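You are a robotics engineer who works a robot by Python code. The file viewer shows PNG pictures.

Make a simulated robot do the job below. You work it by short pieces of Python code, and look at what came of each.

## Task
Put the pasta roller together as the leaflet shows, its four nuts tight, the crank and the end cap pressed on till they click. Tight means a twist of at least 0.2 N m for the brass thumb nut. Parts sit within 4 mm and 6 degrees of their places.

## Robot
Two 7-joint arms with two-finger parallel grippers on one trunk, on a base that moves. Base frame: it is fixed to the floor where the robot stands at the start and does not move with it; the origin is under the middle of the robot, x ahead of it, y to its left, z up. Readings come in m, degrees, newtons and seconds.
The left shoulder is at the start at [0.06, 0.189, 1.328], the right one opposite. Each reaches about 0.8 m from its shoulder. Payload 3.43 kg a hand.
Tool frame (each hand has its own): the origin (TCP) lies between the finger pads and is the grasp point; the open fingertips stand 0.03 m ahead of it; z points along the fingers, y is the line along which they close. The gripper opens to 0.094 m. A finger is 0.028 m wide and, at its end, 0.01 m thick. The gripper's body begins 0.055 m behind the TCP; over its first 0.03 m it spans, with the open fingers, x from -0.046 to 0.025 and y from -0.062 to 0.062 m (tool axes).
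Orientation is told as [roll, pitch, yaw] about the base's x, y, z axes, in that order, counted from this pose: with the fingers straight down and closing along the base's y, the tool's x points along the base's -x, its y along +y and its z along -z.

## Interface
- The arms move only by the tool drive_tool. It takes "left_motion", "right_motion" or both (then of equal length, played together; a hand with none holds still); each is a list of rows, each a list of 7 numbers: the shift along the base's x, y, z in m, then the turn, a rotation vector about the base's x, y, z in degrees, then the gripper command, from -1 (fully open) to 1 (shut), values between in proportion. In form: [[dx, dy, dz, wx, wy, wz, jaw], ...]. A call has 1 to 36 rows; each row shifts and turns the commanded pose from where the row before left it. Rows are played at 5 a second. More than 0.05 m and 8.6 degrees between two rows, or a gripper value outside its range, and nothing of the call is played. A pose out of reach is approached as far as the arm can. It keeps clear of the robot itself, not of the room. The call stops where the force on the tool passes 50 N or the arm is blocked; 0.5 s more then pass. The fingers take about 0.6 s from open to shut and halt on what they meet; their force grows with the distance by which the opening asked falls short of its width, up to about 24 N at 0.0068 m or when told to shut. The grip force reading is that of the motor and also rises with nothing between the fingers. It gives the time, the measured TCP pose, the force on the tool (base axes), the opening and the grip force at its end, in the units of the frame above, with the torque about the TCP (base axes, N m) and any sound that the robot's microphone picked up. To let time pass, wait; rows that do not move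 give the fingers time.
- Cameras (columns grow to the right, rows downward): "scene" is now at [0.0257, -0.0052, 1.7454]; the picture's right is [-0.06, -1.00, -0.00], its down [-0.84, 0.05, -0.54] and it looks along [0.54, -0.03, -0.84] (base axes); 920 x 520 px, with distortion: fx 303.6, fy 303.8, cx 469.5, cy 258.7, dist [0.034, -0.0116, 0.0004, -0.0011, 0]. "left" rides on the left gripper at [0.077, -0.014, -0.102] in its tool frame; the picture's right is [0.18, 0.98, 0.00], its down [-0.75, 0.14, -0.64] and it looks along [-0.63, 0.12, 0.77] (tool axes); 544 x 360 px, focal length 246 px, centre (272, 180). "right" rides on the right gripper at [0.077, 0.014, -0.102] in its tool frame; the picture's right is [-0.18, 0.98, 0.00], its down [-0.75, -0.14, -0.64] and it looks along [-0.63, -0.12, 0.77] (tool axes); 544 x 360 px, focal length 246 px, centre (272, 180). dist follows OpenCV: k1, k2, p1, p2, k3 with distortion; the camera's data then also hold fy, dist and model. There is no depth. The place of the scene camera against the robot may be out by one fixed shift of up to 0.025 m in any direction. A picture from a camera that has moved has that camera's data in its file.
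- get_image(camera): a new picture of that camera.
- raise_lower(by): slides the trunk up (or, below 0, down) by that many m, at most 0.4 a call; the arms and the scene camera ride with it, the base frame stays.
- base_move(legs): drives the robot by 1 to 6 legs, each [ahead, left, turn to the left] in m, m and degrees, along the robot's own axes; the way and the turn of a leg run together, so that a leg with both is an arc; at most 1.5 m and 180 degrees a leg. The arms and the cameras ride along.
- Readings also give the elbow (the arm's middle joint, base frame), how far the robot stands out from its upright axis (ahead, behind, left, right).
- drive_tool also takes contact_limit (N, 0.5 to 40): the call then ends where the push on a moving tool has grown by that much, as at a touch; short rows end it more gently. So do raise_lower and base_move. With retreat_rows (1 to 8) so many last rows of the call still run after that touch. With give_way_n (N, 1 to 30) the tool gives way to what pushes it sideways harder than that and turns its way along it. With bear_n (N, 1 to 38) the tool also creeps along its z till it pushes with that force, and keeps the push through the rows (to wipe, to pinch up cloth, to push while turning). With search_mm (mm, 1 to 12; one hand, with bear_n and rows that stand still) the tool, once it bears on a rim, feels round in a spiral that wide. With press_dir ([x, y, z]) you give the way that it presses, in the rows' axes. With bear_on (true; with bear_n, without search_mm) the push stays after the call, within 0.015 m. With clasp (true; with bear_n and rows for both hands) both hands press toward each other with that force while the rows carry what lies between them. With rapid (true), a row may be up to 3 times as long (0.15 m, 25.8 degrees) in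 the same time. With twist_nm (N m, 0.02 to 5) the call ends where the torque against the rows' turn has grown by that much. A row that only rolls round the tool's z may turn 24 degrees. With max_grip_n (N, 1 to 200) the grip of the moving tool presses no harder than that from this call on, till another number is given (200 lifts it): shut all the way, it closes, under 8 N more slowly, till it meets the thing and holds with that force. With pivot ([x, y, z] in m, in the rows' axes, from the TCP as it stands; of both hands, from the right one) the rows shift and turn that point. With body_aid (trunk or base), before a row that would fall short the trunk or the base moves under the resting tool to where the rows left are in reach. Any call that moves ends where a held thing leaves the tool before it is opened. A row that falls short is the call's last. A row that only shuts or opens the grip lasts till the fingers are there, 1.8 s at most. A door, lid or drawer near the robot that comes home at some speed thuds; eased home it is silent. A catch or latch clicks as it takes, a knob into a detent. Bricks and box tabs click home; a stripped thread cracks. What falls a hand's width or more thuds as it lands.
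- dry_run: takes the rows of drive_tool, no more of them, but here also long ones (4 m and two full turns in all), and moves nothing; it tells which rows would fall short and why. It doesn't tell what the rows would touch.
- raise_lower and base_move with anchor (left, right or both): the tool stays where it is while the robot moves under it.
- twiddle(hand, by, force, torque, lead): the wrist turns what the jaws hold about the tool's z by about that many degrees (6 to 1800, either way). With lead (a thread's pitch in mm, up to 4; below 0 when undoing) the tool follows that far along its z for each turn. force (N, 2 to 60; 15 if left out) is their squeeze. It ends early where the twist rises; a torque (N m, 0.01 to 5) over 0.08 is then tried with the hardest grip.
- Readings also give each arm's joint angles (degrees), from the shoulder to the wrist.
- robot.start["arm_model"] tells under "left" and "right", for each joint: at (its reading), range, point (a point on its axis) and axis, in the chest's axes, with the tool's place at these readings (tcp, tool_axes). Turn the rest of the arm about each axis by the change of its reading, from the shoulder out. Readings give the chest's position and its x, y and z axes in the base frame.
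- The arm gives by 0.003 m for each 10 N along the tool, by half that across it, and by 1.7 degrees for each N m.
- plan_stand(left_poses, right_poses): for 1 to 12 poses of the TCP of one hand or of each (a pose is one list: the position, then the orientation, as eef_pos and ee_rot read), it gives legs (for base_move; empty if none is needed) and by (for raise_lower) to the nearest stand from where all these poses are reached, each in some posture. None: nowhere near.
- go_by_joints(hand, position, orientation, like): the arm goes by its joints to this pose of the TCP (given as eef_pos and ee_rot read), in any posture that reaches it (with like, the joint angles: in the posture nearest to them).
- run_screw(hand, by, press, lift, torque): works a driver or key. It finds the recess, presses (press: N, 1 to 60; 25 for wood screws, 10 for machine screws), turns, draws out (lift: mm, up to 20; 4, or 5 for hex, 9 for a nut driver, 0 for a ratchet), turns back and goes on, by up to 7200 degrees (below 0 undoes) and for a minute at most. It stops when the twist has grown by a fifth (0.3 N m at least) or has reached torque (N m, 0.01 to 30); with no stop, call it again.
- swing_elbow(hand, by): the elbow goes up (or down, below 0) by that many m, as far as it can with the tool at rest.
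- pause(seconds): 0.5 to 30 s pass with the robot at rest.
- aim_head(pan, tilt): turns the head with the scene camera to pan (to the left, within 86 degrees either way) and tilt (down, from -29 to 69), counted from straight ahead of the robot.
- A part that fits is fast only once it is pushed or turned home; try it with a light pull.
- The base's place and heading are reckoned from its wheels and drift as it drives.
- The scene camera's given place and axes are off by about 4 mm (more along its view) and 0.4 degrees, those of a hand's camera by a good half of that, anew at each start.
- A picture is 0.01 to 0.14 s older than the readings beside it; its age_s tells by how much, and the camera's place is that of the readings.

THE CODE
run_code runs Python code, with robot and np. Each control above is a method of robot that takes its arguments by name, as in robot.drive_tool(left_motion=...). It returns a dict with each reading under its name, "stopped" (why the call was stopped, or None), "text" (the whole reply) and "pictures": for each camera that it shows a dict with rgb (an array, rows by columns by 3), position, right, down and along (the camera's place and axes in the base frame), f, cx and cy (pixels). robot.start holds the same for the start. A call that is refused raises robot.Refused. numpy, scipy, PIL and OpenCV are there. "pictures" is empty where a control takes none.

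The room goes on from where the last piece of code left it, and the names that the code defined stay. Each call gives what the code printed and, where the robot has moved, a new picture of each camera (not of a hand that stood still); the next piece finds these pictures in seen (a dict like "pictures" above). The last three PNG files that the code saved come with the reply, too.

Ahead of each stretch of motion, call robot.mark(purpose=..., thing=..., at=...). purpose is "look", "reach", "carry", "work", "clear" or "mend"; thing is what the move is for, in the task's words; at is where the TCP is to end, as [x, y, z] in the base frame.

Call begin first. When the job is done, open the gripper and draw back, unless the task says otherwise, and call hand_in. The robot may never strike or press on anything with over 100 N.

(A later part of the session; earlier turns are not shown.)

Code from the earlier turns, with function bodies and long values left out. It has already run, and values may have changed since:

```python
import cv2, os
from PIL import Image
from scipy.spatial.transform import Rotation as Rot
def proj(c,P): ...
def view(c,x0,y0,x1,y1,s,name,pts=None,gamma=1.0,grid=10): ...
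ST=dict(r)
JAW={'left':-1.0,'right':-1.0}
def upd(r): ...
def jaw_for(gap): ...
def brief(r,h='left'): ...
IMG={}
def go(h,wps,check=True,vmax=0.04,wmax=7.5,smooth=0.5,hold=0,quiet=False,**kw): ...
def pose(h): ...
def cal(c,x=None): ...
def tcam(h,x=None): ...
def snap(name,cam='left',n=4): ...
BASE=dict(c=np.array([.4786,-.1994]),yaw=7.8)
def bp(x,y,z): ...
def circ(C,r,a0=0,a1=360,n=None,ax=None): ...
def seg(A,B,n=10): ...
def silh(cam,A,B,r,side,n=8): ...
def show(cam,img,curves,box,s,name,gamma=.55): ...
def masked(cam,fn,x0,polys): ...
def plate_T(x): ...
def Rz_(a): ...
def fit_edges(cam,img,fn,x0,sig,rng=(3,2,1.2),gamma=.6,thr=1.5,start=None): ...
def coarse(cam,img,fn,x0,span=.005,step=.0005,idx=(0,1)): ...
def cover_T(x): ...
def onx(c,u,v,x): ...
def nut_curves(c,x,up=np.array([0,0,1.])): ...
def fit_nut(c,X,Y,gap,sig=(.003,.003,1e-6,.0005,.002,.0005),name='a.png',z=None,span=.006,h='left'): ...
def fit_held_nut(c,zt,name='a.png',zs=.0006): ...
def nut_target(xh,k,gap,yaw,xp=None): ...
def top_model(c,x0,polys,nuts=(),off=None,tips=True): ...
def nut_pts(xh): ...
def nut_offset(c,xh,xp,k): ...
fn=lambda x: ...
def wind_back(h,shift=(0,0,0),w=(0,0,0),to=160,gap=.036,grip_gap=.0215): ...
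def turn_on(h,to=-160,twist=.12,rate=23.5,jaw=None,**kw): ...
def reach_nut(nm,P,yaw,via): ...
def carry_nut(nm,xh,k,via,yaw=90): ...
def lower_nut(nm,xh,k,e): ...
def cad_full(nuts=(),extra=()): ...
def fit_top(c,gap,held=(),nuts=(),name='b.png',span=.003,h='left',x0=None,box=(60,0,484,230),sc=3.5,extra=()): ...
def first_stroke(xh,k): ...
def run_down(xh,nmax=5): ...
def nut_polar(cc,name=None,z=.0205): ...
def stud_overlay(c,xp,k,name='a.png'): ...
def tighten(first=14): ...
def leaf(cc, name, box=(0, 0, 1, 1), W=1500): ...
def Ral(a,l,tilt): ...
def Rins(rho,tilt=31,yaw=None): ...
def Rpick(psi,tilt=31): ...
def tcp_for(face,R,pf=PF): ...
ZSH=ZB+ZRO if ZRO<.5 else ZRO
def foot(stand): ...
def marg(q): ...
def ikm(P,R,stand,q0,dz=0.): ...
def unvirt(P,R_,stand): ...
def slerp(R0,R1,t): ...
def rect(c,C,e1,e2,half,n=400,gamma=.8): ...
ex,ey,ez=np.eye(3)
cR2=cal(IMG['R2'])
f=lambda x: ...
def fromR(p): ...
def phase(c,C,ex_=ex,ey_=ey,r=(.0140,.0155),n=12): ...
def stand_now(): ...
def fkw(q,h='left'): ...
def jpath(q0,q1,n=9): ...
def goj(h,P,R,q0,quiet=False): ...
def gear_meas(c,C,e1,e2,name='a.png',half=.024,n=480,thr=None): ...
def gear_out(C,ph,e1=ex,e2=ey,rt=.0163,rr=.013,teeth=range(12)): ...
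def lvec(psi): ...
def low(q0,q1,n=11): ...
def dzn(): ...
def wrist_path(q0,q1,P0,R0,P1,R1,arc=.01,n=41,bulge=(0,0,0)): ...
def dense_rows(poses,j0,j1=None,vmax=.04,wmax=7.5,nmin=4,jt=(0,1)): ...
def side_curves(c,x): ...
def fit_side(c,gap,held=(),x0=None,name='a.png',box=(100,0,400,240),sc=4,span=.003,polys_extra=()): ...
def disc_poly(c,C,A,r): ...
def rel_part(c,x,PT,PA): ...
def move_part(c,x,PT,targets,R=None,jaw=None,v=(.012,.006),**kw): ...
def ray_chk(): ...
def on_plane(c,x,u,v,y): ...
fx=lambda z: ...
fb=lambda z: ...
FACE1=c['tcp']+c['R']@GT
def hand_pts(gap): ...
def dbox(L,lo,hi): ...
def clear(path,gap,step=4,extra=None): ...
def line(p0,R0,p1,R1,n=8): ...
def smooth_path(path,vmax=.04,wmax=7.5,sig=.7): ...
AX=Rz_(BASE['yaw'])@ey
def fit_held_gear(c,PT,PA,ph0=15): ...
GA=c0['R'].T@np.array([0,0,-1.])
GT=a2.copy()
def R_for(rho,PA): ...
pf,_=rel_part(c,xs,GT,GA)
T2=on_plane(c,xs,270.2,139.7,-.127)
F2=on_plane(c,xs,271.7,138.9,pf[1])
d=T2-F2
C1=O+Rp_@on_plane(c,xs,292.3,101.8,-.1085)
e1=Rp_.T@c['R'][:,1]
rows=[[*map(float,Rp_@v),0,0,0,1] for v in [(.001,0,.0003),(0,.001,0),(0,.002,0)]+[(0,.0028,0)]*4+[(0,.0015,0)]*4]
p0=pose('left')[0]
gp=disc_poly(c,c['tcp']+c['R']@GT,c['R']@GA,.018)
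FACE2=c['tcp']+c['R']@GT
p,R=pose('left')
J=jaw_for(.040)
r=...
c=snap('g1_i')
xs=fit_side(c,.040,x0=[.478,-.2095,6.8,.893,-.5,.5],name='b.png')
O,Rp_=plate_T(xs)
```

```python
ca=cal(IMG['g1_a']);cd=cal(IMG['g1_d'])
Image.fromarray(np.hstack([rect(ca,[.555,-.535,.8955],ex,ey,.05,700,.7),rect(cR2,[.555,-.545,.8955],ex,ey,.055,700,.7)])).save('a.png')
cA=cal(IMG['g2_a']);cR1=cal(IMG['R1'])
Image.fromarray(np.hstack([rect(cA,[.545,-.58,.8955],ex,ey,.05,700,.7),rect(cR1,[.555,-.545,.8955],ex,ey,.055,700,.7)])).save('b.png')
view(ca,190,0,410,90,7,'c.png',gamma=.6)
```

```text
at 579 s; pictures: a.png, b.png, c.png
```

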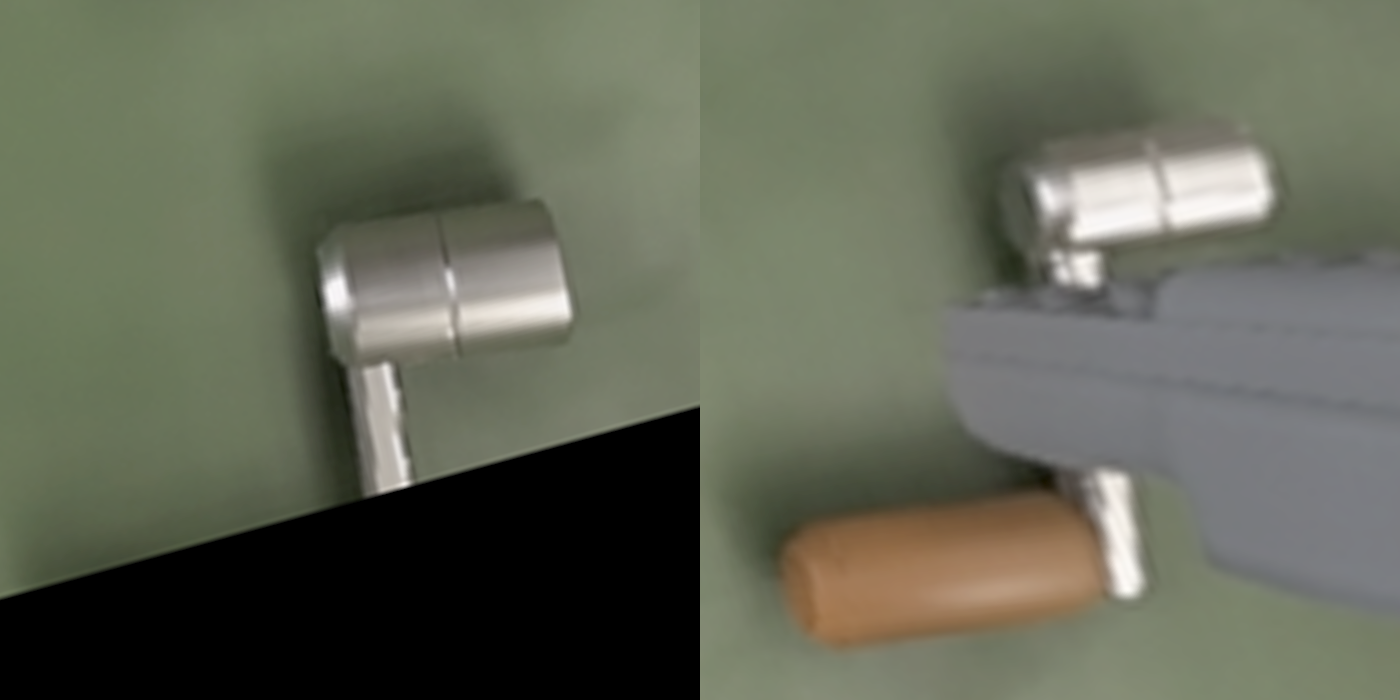

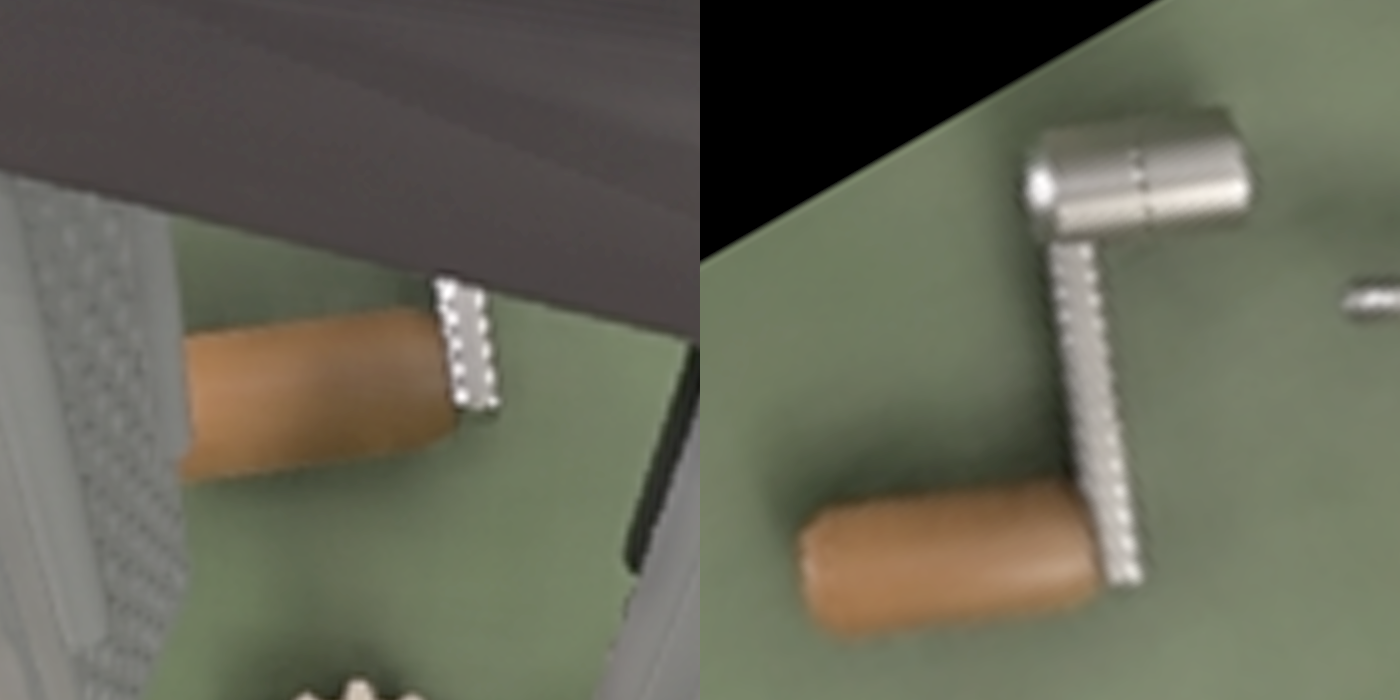

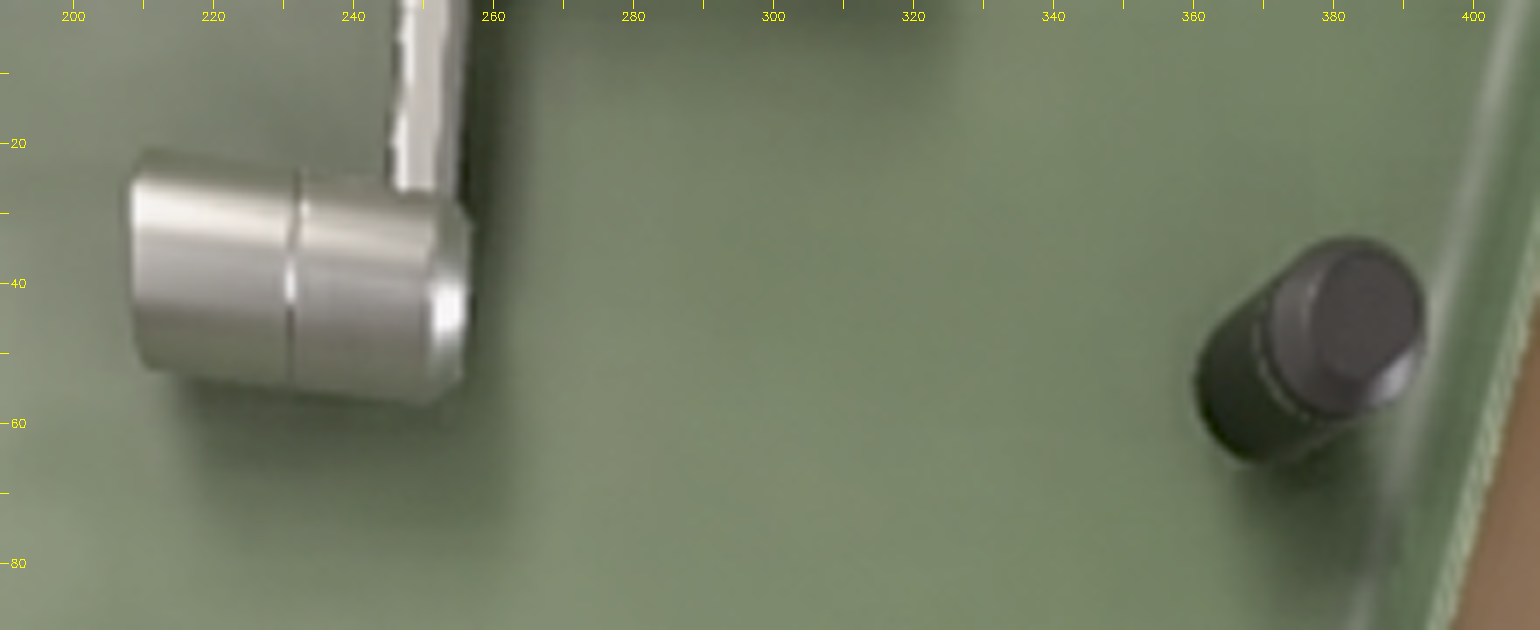

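```python
def crank_axes(yaw,pitch=0,roll=0):
    R=Rz_(yaw)@Rot.from_euler('yx',[-pitch,roll],degrees=True).as_matrix();return R[:,0],-R[:,1],R[:,2]   # bore direction, arm direction, up
def arc_to(c,C,u,r,half=70,n=9):
    v=np.array(c['position'])-C;v-=u*(v@u);v/=np.linalg.norm(v);return circ(C,r,-half,half,n,ax=(v,np.cross(u,v)))
def crank_curves(c,z,handle=False,arml=(.012,.028),rear=True):
    F=np.array(z[:3]);u,a,w=crank_axes(z[3],z[4],z[5]);r,g,L,a0,a1,ah=z[6:12]
    o=[silh(c,F-u*.002,F-u*.021,r,1,8),silh(c,F-u*.002,F-u*.021,r,-1,8),arc_to(c,F-u*g,u,r,50),arc_to(c,F,u,r-.0003,60)]
    o+=[seg(F-u*a0+a*arml[0]+w*ah,F-u*a0+a*arml[1]+w*ah,8),seg(F-u*a1+a*arml[0]+w*ah,F-u*a1+a*arml[1]+w*ah,8)]
    if handle:
        H=F+a*z[12]-u*a1;o+=[silh(c,H-u*.008,H-u*.038,z[13],s,10) for s in(-1,1)]
    return o
z0=[.586,-.5225,.8955,8,0,0,.010,.016,.033,.0235,.0295,.005]
sig=[.003,.003,.0003,2,.1,.1,.0005,.001,.001,.001,.001,.0005]
for k,f in(('g1_a','a.png'),('g1_d','b.png')):
    cc=cal(IMG[k]);fn=lambda z:crank_curves(cc,z,arml=(.012,.024))
    zz=coarse(cc,cc['rgb'],fn,z0,.004);zz,rms,n,N=fit_edges(cc,cc['rgb'],fn,zz,sig,rng=(2,1.5,1.2),thr=1.0);print(k,(zz*([1e3]*3+[1]*3+[1e3]*6)).round(2),rms,n,N)
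    show(cc,cc['rgb'],fn(zz),(195,0,280,70),11,f,gamma=.7)
```

```text
g1_a [ 583.27 -520.46  895.53    7.82   -0.      0.      9.92   15.89   33.     24.55   30.76    4.99] 0.33644865850329386 47 50
g1_d [ 582.01 -523.27  895.5     7.87    0.      0.      9.95   15.9    33.     24.59   28.81    5.  ] 0.24282746387402074 48 50
at 579 s; pictures: a.png, b.png
```

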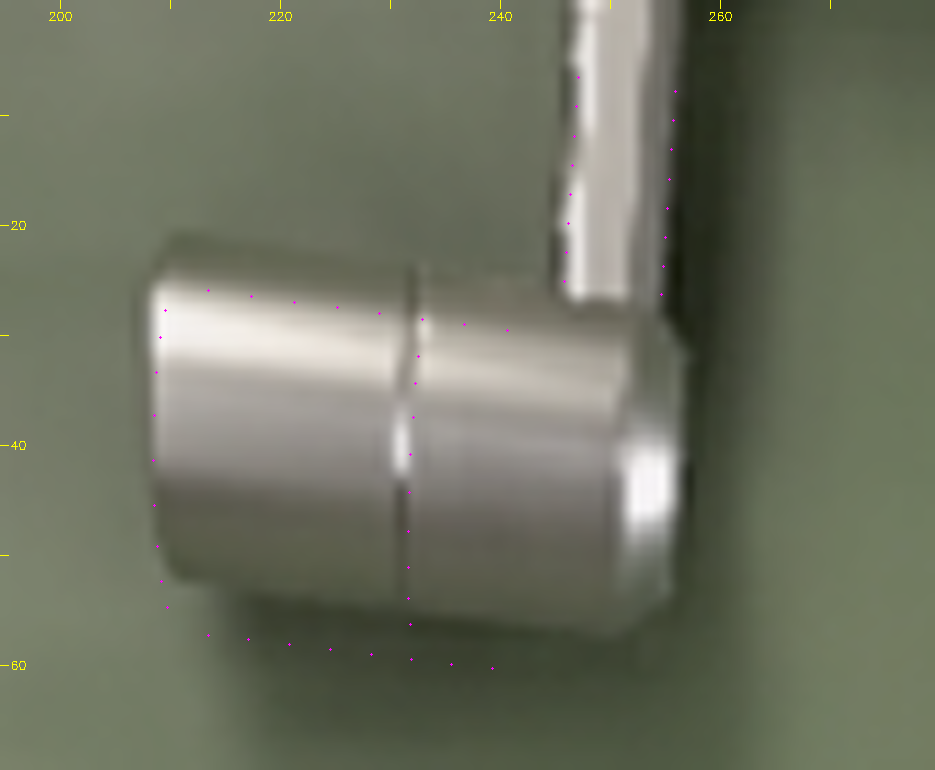

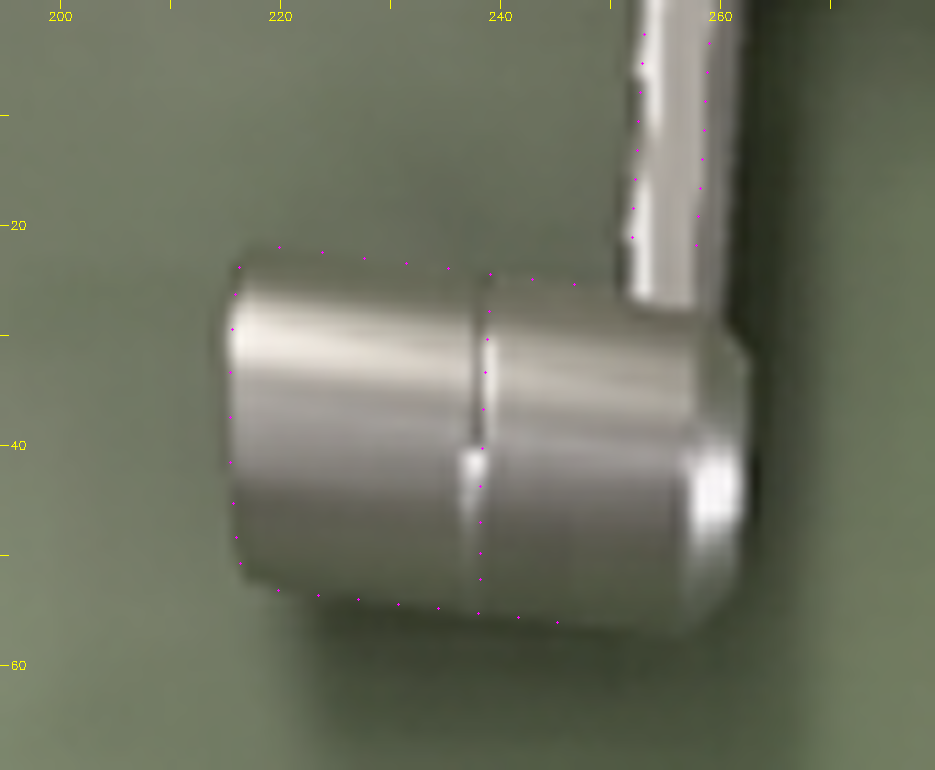

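```python
HF=np.array([.5825,-.523,.8955]);HY=7.9
def Rplumb(az):   # tool x toward azimuth az
    x=lvec(az);z=np.array([0,0,-1.]);return np.stack([x,np.cross(z,x),z],1)
Rk=Rplumb(HY+180);Pk=HF-lvec(HY)*.009+[0,0,.022];Ph=Pk+[0,0,.045]
p,R=pose('left');e,qh=ikm(Ph,Rk,stand_now(),[70,45,35,85,0,22,-23],dz=dzn());print(e,qh.round(0))
wp,qs=wrist_path(ST['left_joint angles'],qh,p,R,Ph,Rk,arc=.012,bulge=(0,-.0,0))
clear(wp,.04,step=5);print(qs[::8].round(0))
rows=dense_rows(wp,JAW['left'],jaw_for(.034));print(len(rows))
Rc_=Rplumb(BASE['yaw']+270);Pc=bp(-.015,-.165,ZSH+.022)
ext=[(Pk,Rk),(Ph+[0,0,.02],Rk),(Pc,Rc_),(bp(-.015,-.12,ZSH+.022),Rc_)]
def long_rows(p,R,poses,j):
    o=[]
    for P,Q in poses: o.append([*map(float,P-p),*map(float,Rot.from_matrix(Q@R.T).as_rotvec(degrees=True)),j]);p,R=P,Q
    return o
print(robot.dry_run(left_motion=rows+long_rows(Ph,Rk,ext,0.))['text'])
print(ikm(Pc,Rc_,stand_now(),[90,45,35,85,0,22,-70],dz=dzn()))
```

```text
1.651143140102353e-05 [56. 40. 41. 99. 15. -0.  8.]
0 [ 0.526 -0.372  0.975] low 0.92 {'frame': 34, 'plate': 48, 'shafts': 5}
5 [ 0.532 -0.391  0.978] low 0.927 {'frame': 49, 'plate': 61, 'shafts': 23}
10 [ 0.538 -0.41   0.981] low 0.938 {'frame': 65, 'plate': 82, 'shafts': 36}
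15 [ 0.544 -0.429  0.981] low 0.937 {'frame': 82, 'plate': 102, 'shafts': 53}
20 [ 0.55  -0.448  0.981] low 0.936 {'frame': 103, 'plate': 110, 'shafts': 74}
25 [ 0.556 -0.467  0.978] low 0.937 {'frame': 126, 'plate': 122, 'shafts': 98}
30 [ 0.562 -0.486  0.975] low 0.938 {'frame': 135, 'plate': 139, 'shafts': 118}
35 [ 0.568 -0.505  0.969] low 0.937 {'frame': 145, 'plate': 157, 'shafts': 125}
40 [ 0.574 -0.524  0.962] low 0.932 {'frame': 162, 'plate': 177, 'shafts': 137}
[[ 57.  94.  -6.  88. 140. -81. -72.]
 [ 40.  84.   3. 107. 115. -65. -56.]
 [ 38.  68.  13. 118.  90. -49. -40.]
 [ 46.  53.  22. 120.  65. -33. -24.]
 [ 54.  44.  32. 113.  40. -16.  -8.]
 [ 56.  40.  41.  99.  15.  -0.   8.]]
18
every row is in reach
(np.float64(0.00026584414800955687), array([ 90.9708,  24.0946,  54.0974, 112.7367,   0.2889, -10.9422,  76.9994]))
at 579 s; pictures: scene
```

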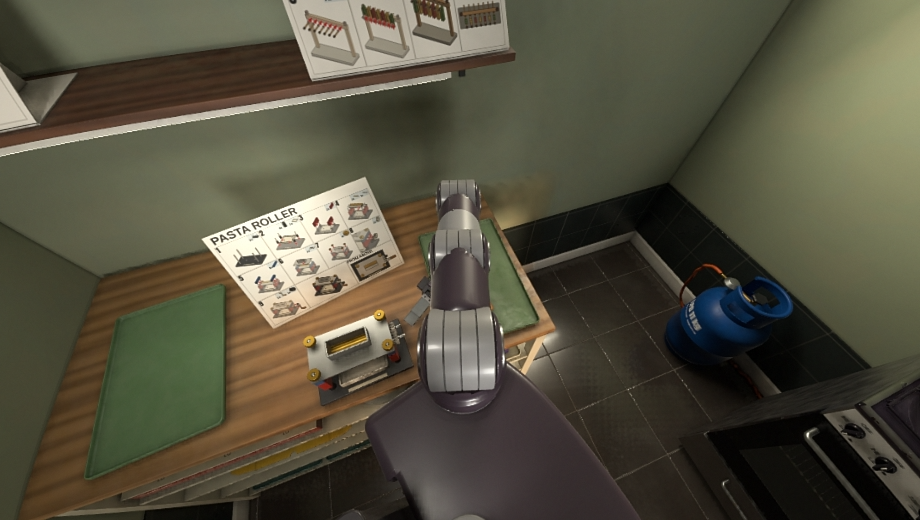

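```python
robot.mark(purpose='reach',thing='crank',at=[float(v) for v in Pk])
r=upd(robot.drive_tool(left_motion=rows));JAW['left']=rows[-1][6];brief(r,'left')
c=snap('k_a');z0=[*HF,HY,0,0,.010,.016,.033,.0245,.0295,.005,.06,.0105]
sig=[.003,.003,.0003,2,.1,.1,.0002,.0003,.001,.001,.001,.0005,.002,.001]
show(c,c['rgb'],crank_curves(c,z0,True,(.012,.05)),(150,20,390,200),5.5,'a.png',gamma=.7)
```

```text
stop: None | t 583.4 | pos [0.5743, -0.5249, 0.9622] rot [-0.1, 0.3, 7.8] F [-0.4, 0.0, 0.1] T [0.02, -0.01, 0.01] gap 0.0345 gf 0.0 q [56.1, 53.7, 18.6, 112.5, -3.4, -4.6, 26.5]
   > left joints allow a turn about the tool's z of: [360.0, -140.0]
at 583 s; pictures: scene, left, a.png
```

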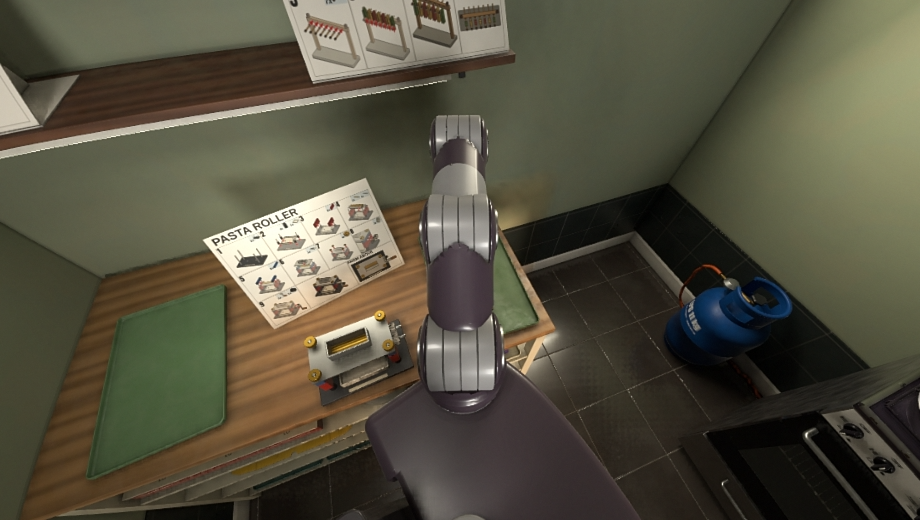

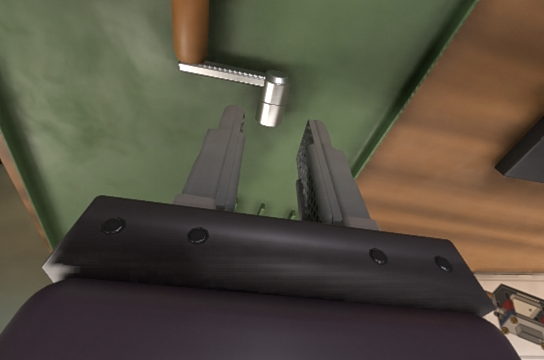

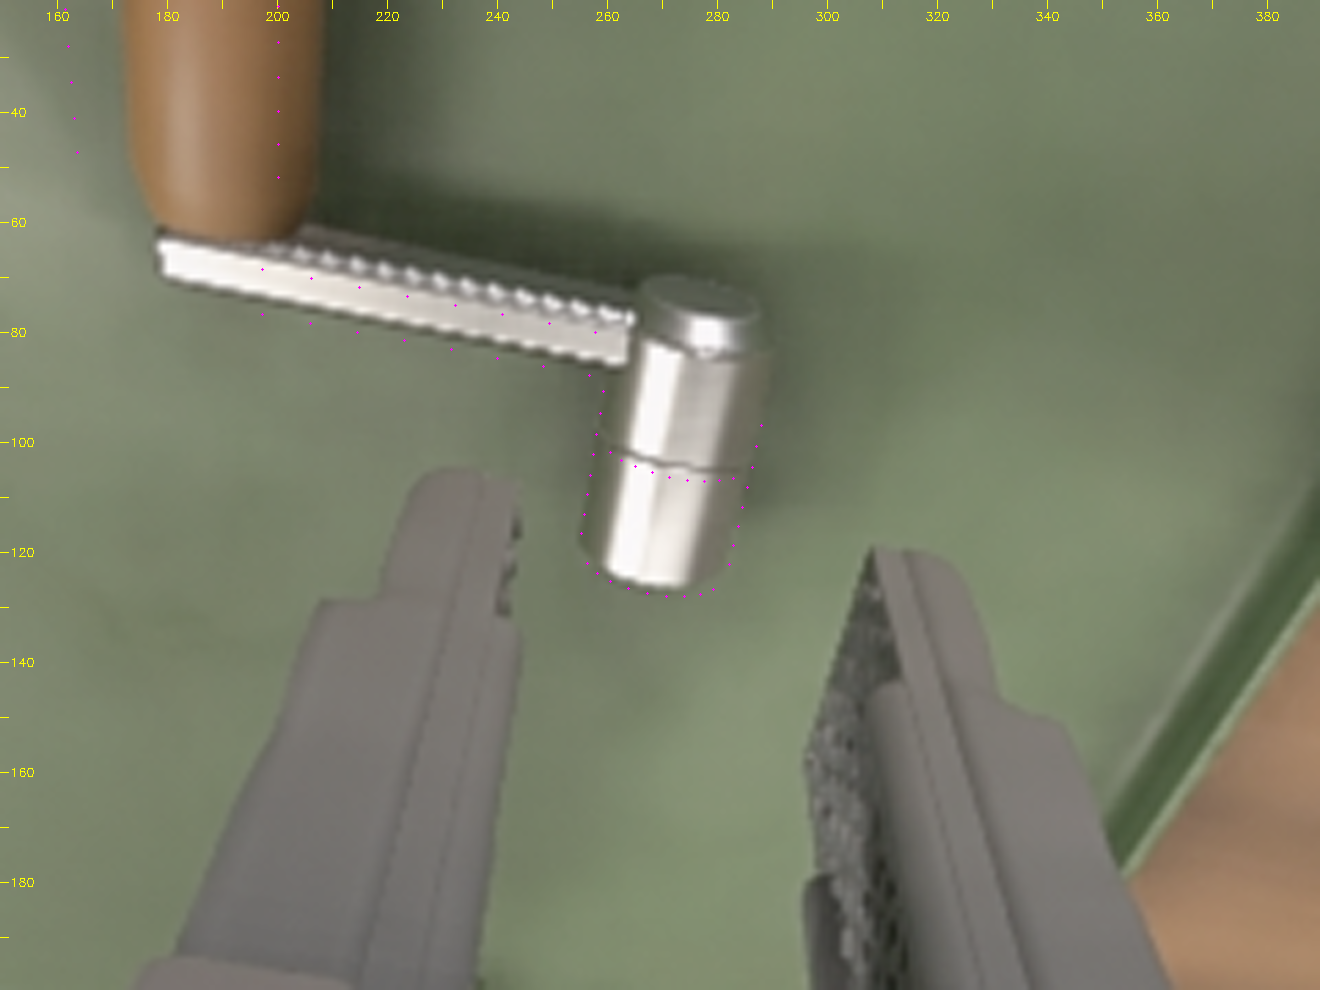

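```python
z0=[HF[0]-.0012,HF[1],.8955,HY,0,0,.010,.016,.033,.0245,.0295,.0055,.055,.010]
fn=lambda z:crank_curves(c,z,True,(.012,.05))
zk,rms,n,N=fit_edges(c,c['rgb'],fn,z0,sig,rng=(2,1.5,1.2),thr=1.0);print((zk*([1e3]*3+[1]*3+[1e3]*8)).round(2),rms,n,N)
show(c,c['rgb'],fn(zk),(160,0,310,140),8,'a.png',gamma=.7)
view(c,480,260,544,360,9,'b.png',gamma=.7)
```

```text
[ 581.18 -523.56  895.49    7.27    0.     -0.      9.82   16.19   33.     24.95   28.69    5.53   55.01    9.93] 0.2702470421524075 64 70
at 583 s; pictures: a.png, b.png
```

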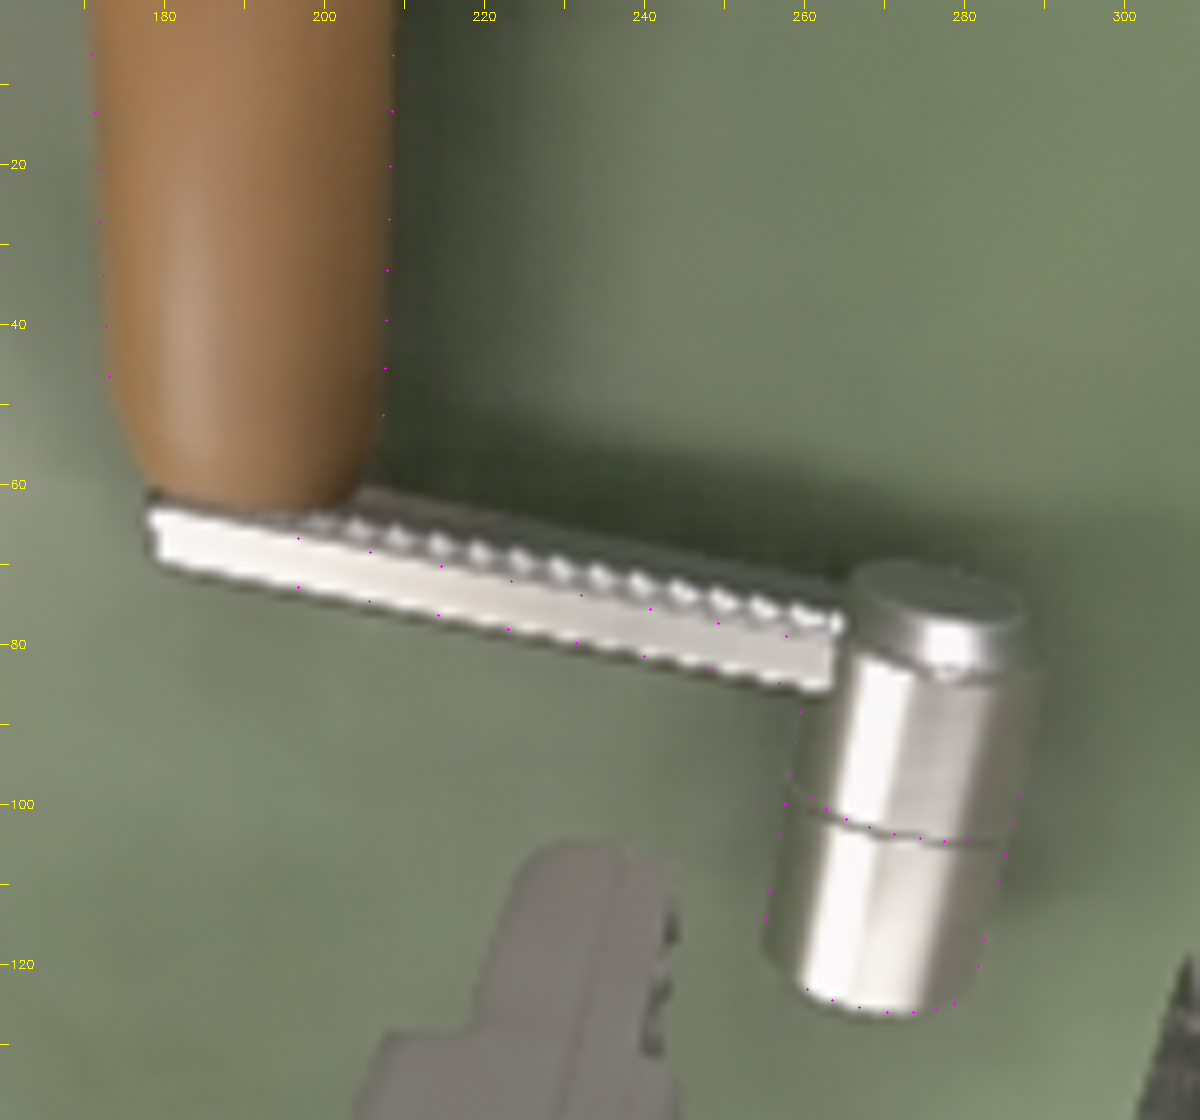

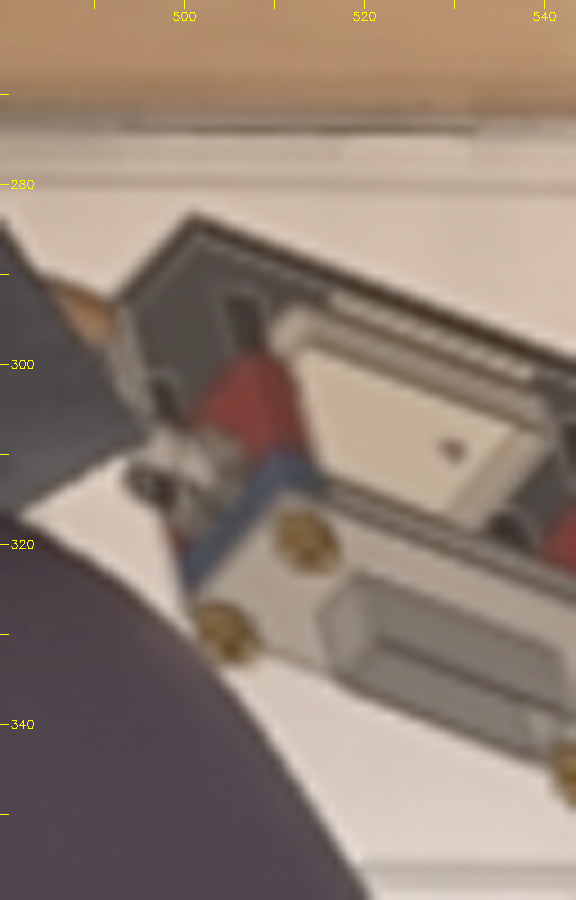

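```python
HF=zk[:3].copy();HY=7.4
Rk=Rplumb(HY+180);Pk=HF-lvec(HY)*.0085+[0,0,.0225]
robot.mark(purpose='reach',thing='crank',at=[float(v) for v in Pk])
r=go('left',[(Pk+[0,0,.025],Rk,jaw_for(.032),.012),(Pk,Rk,jaw_for(.032),.007)],contact_limit=4.5)
print(Pk,pose('left')[0]-Pk)
c=snap('k_b')
def fit_crank(c,gap,z0,sig,name='a.png',box=(140,0,340,190),sc=6,handle=True,rng=(2.5,1.5,1.2),pe=()):
    tc=tcam('left');polys=list(pe)
    for s in(-1,1):
        g=gap/2;P=[[x,s*y,z] for x in(-.015,.015) for y,z in((g-.0005,.031),(g+.0105,.031),(g+.017,.004),(g+.025,-.05),(g-.0005,-.05))]
        polys.append(cv2.convexHull(proj(tc,P).astype(np.float32))[:,0])
    fn=masked(c,lambda z:crank_curves(c,z,handle,(.012,.05)),z0,polys)
    z,rms,n,N=fit_edges(c,c['rgb'],fn,z0,sig,rng=rng,thr=1.0);print('crank',(z*([1e3]*3+[1]*3+[1e3]*8)).round(2),round(rms,2),n,N)
    if name: show(c,c['rgb'],fn(z),box,sc,name,gamma=.7)
    return z
sigf=[.003,.003,.002,1,.2,.2,.00003,.00005,.0001,.00005,.00005,.00005,.00003,.00003]
zk2=fit_crank(c,.032,zk,sigf);print('hub front in tool',c['R'].T@(zk2[:3]-c['tcp'])*1e3)
```

```text
stop: stopped in row 6 (left hand): the force on the tool changed by as much as was asked; the commanded pose now lies on the row's line, as far along as the tool got | t 585.5 | pos [0.5739, -0.524, 0.9302] rot [0.0, 0.5, 7.5] F [0.5, 0.6, 0.1] T [0.0, 0.01, 0.01] gap 0.0323 gf 0.2 q [56.0, 59.2, 19.7, 107.8, -2.3, -6.4, 25.1]
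   > left joints allow a turn about the tool's z of: [350.0, -140.0]
   > stopped in row 6 (left hand): the force on the tool changed by as much as was asked; the commanded pose now lies on the row's line, as far along as the tool got
[ 0.5728 -0.5247  0.918 ] [0.0008 0.0009 0.0124]
crank [ 580.51 -523.01  896.14    7.3    -0.04    0.01    9.81   16.18   33.     24.96   28.69    5.52   55.01    9.92] 0.29 66 67
hub front in tool [-7.2589 -0.199  34.2268]
at 586 s; pictures: scene, left, a.png
```

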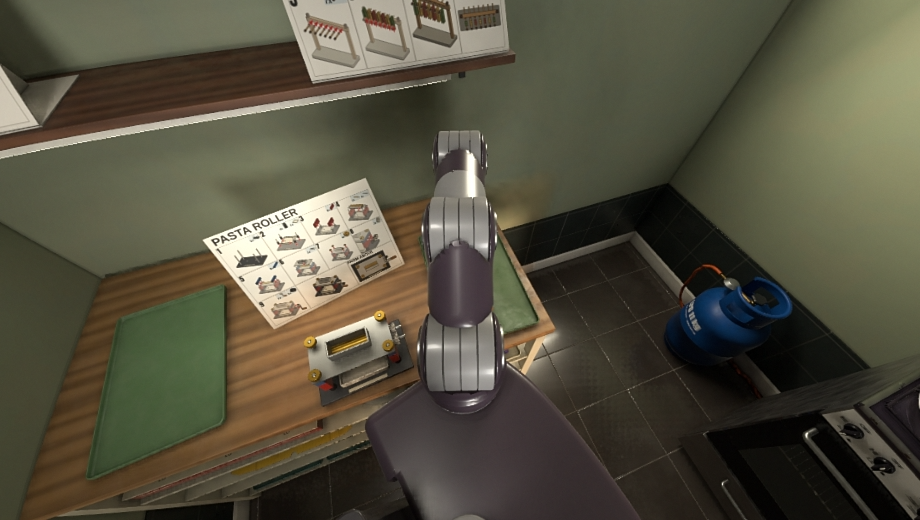

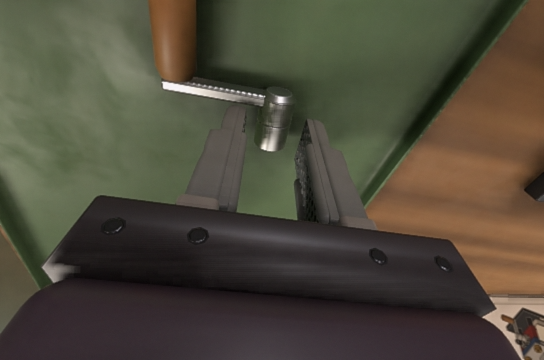

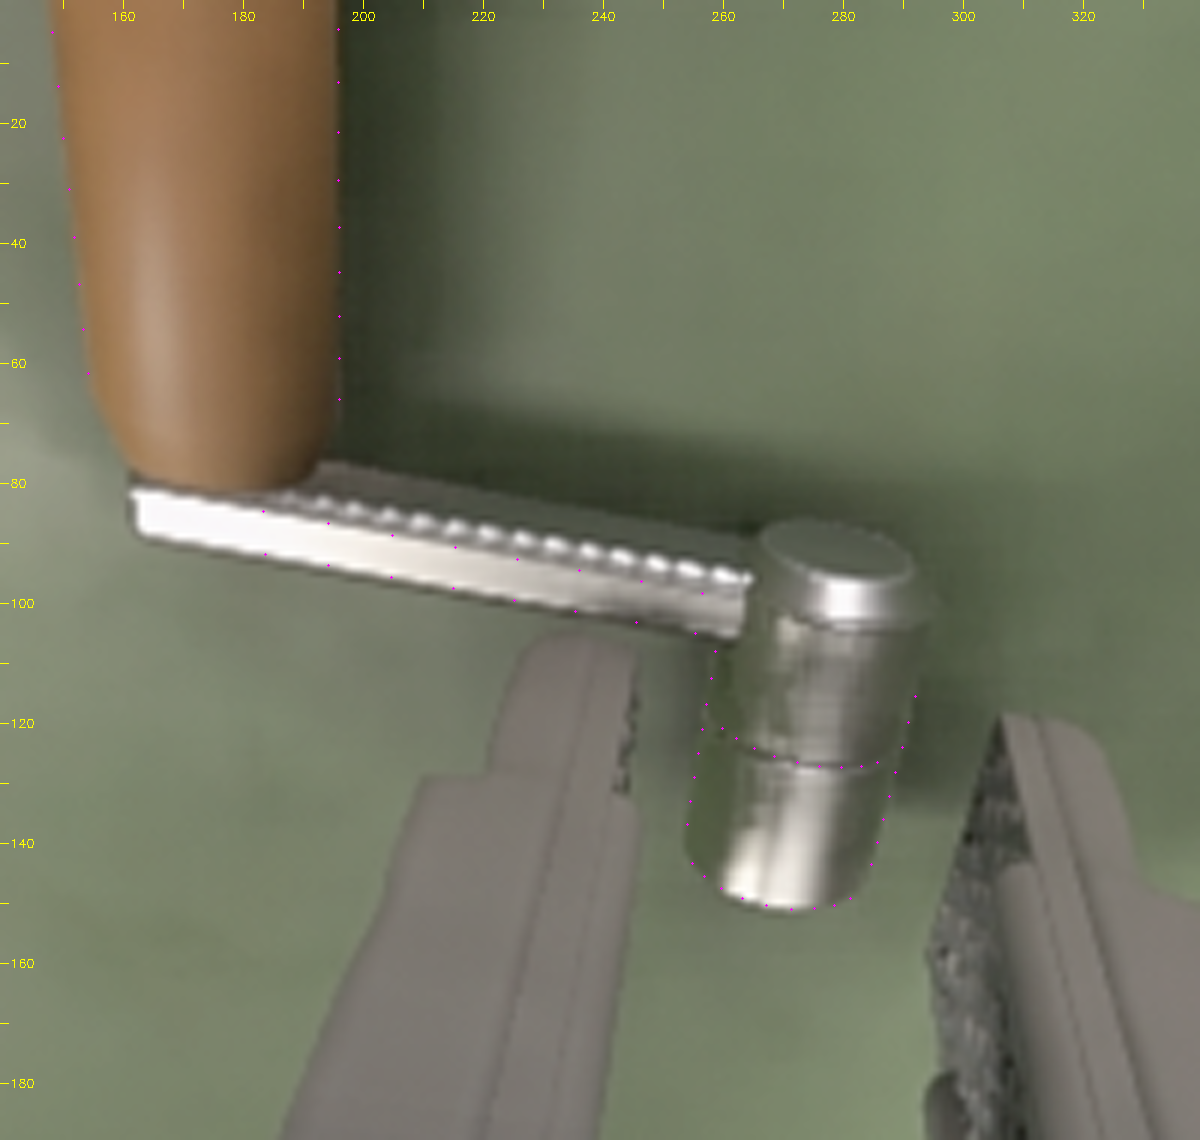

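```python
g=.0323/2;Wt=lambda P:c['tcp']+np.array(P)@c['R'].T
cv=[Wt(seg([.014,-g,.03],[.014,-g-.01,.03],6)),Wt(seg([.014,-g,.03],[.014,-g,.0],12)),Wt(seg([.014,g,.03],[.014,g+.01,.03],6)),Wt(seg([.014,g,.03],[-.014,g,.03],12)),Wt(seg([-.014,g,.03],[-.014,g,.0],12))]
show(c,c['rgb'],cv,(205,80,335,190),9,'a.png',gamma=.7)
u,a,w=crank_axes(zk2[3]);A=zk2[:3]-u*.0245+a*.02+w*.006;print('arm top front edge in tool',c['R'].T@(A-c['tcp'])*1e3)
print(r['text'])
```

```text
arm top front edge in tool [ 17.3915 -20.0715  28.4225]
time_s: 585.5
left_eef_pos: [0.5739, -0.524, 0.9302]
left_ee_rot: [0.0, 0.5, 7.5]
left_contact_force: [0.5, 0.6, 0.1]
left_wrist_torque: [0.0, 0.01, 0.01]
left_finger_gap: 0.0323
left_gripper_force: 0.2
left_joint angles: [56.0, 59.2, 19.7, 107.8, -2.3, -6.4, 25.1]
left_elbow: [0.5674, -0.5245, 1.411]
right_eef_pos: [-0.2642, -0.869, 1.1349]
right_ee_rot: [0.0, 0.1, -71.1]
right_contact_force: [0.8, -0.1, -1.1]
right_wrist_torque: [0.0, 0.01, -0.03]
right_finger_gap: 0.0942
right_gripper_force: 0.0
right_joint angles: [51.0, 21.4, 25.4, 104.5, -0.1, 28.7, -50.9]
right_elbow: [-0.1787, -0.7319, 1.5617]
left joints allow a turn about the tool's z of: [350.0, -140.0]
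trunk travel left (down, up): [-0.902, 0.088]
robot x, y, heading: [0.0877, -0.452, -71.2]
stands out: [0.34, 0.264, 0.518, 0.528]
chest position: [0.0863, -0.4489, 1.3309]
chest axes: [[0.3217, -0.9468, -0.001], [0.9468, 0.3217, -0.0006], [0.0009, -0.0008, 1.0]]
head pan, tilt: [55.0, 54.9]
stopped in row 6 (left hand): the force on the tool changed by as much as was asked; the commanded pose now lies on the row's line, as far along as the tool got
at 586 s; pictures: a.png
```

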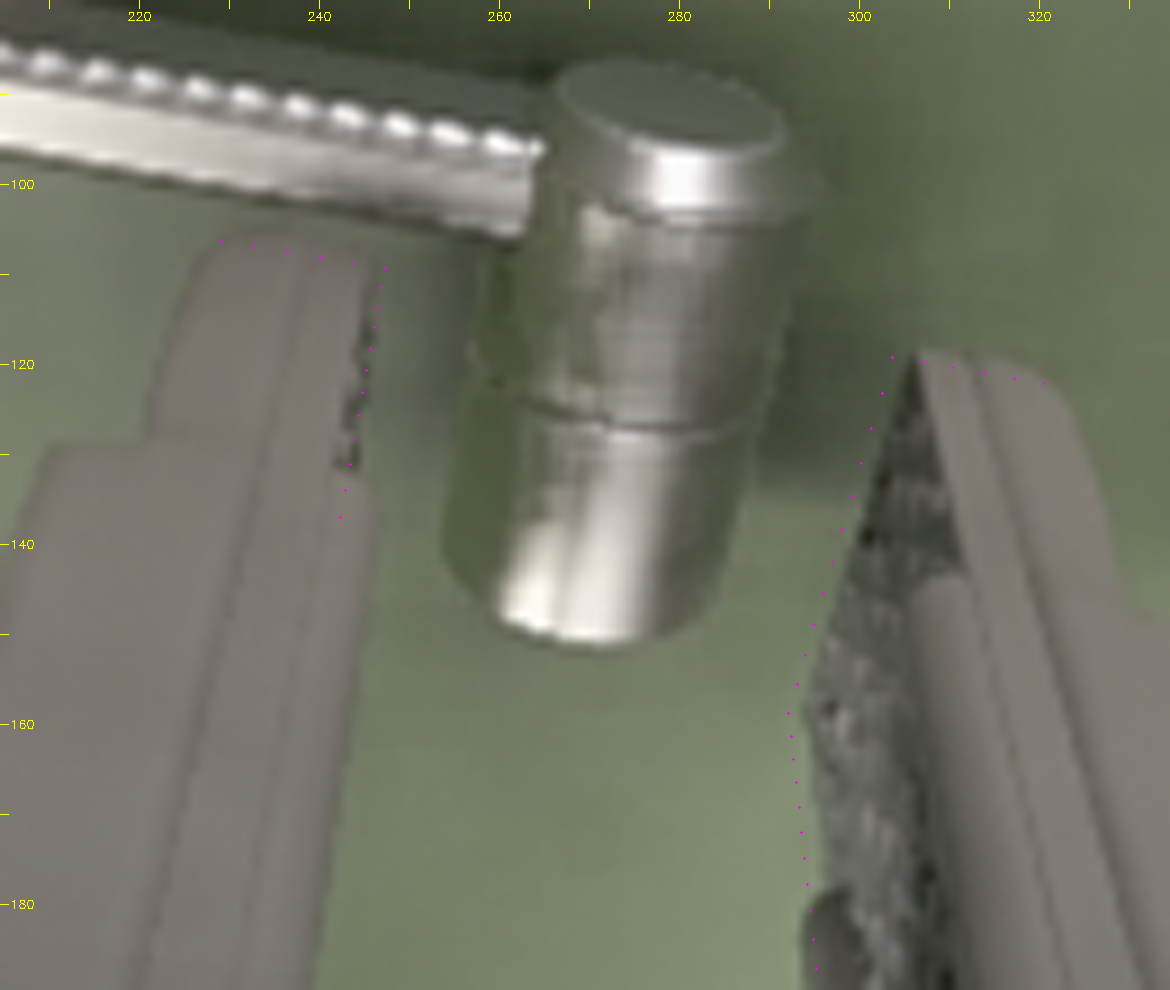

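```python
r=upd(robot.drive_tool(left_motion=[[0,0,-d,0,0,0,JAW['left']] for d in(.002,.004,.004,.002)],contact_limit=4.5));brief(r,'left')
c=snap('k_c');zk3=fit_crank(c,.032,zk2,sigf);print('hub front in tool',c['R'].T@(zk3[:3]-c['tcp'])*1e3)
```

```text
stop: stopped in row 2 (left hand): the force on the tool changed by as much as was asked; the commanded pose now lies on the row's line, as far along as the tool got | t 586.5 | pos [0.5738, -0.526, 0.9302] rot [0.0, 0.4, 7.5] F [0.3, 0.0, 0.1] T [0.01, 0.01, 0.02] gap 0.0323 gf 0.0 q [55.8, 59.3, 19.8, 107.6, -2.0, -6.4, 24.9]
   > left joints allow a turn about the tool's z of: [350.0, -140.0]
   > stopped in row 2 (left hand): the force on the tool changed by as much as was asked; the commanded pose now lies on the row's line, as far along as the tool got
crank [ 581.07 -523.37  896.5     7.22   -0.08    0.02    9.81   16.17   33.     24.97   28.69    5.52   55.01    9.92] 0.28 67 67
hub front in tool [-7.6197  0.8484 33.5004]
at 586 s; pictures: scene, a.png
```

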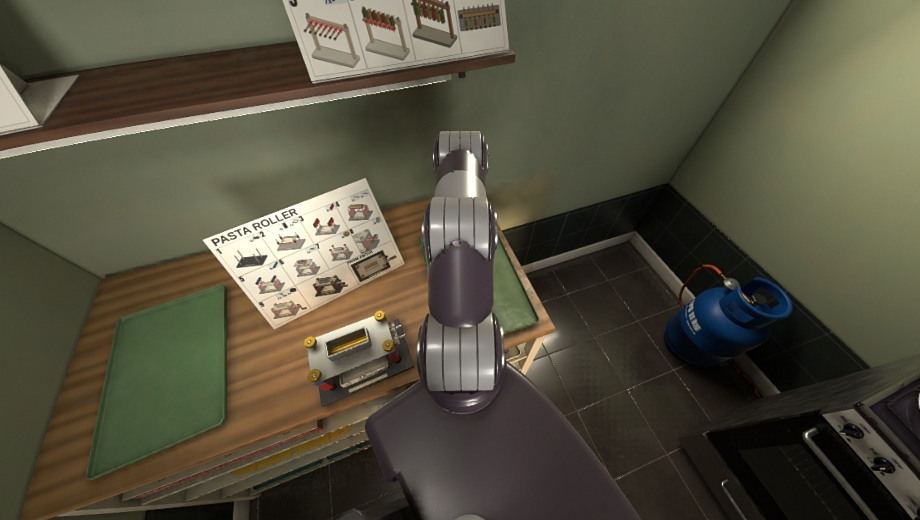

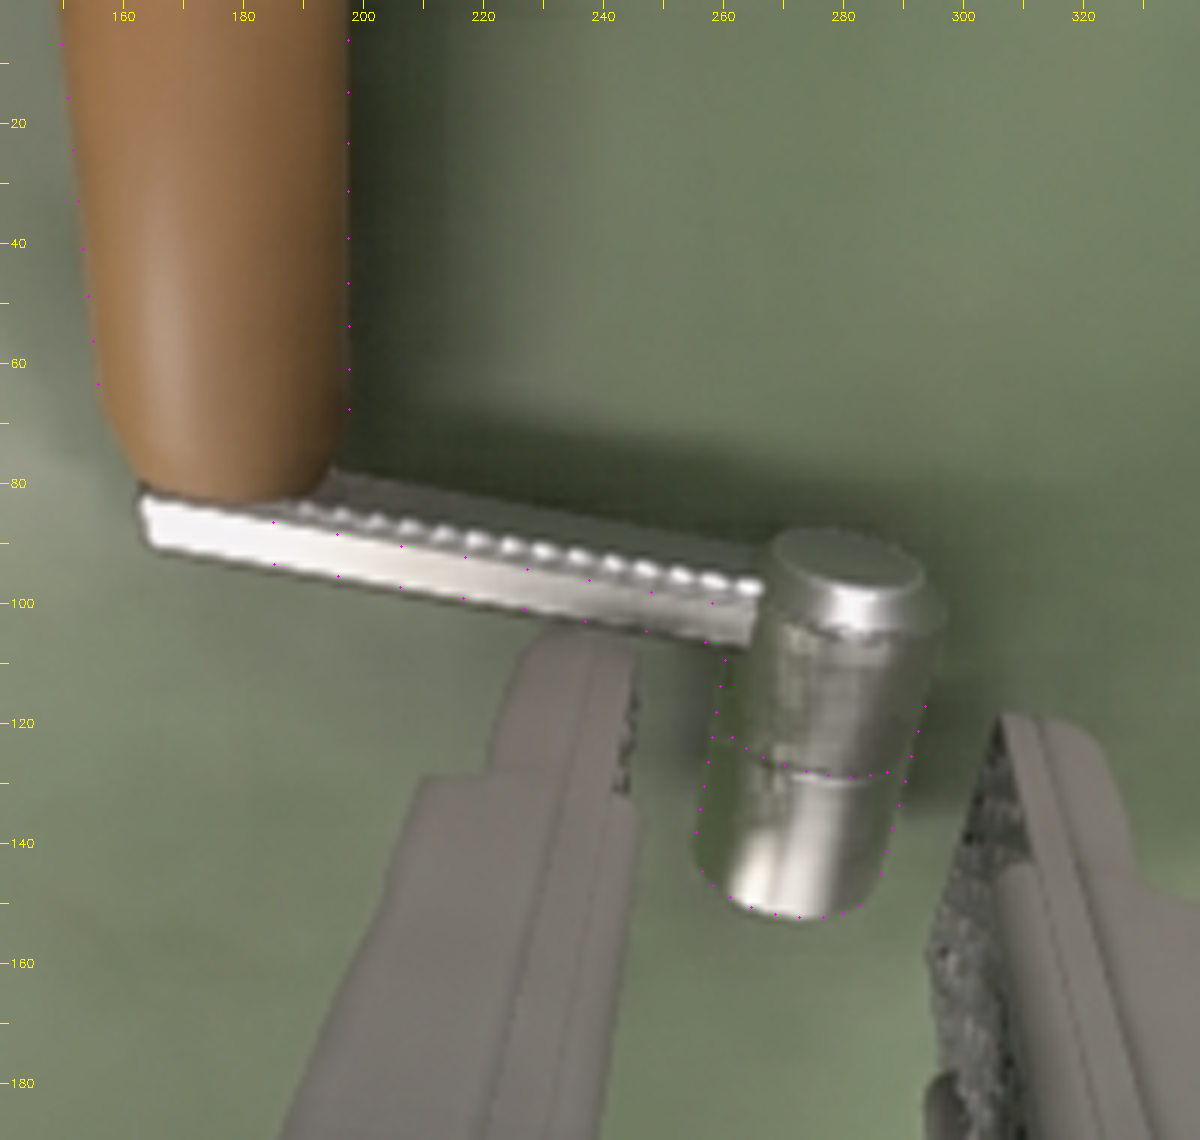

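```python
u=lvec(HY);yv=c['R'][:,1]
robot.mark(purpose='reach',thing='crank',at=[float(v) for v in pose('left')[0]+u*.0025-[0,0,.0115]])
J=JAW['left'];rows=[[*map(float,u*.0027+yv*.0006+[0,0,.0003]),0,0,0,J]]+[[0,0,-d,0,0,0,J] for d in(.001,.004,.0045,.002)]
r=upd(robot.drive_tool(left_motion=rows,contact_limit=4.5));brief(r,'left')
c=snap('k_d');zk3=fit_crank(c,.032,zk3,sigf);print('hub front in tool',c['R'].T@(zk3[:3]-c['tcp'])*1e3)
```

```text
stop: None | t 587.8 | pos [0.5762, -0.5256, 0.9174] rot [0.0, 0.4, 7.5] F [0.7, -0.3, 0.1] T [-0.04, -0.02, 0.0] gap 0.0323 gf 0.1 q [56.2, 61.5, 19.7, 105.4, -2.0, -6.2, 24.5]
   > left joints allow a turn about the tool's z of: [350.0, -150.0]
crank [ 579.73 -523.69  896.1     7.34   -0.08    0.05    9.84   16.17   33.     24.97   28.69    5.52   55.01    9.93] 0.35 62 63
hub front in tool [-3.7856  0.0472 22.6647]
at 588 s; pictures: scene, left, a.png
```

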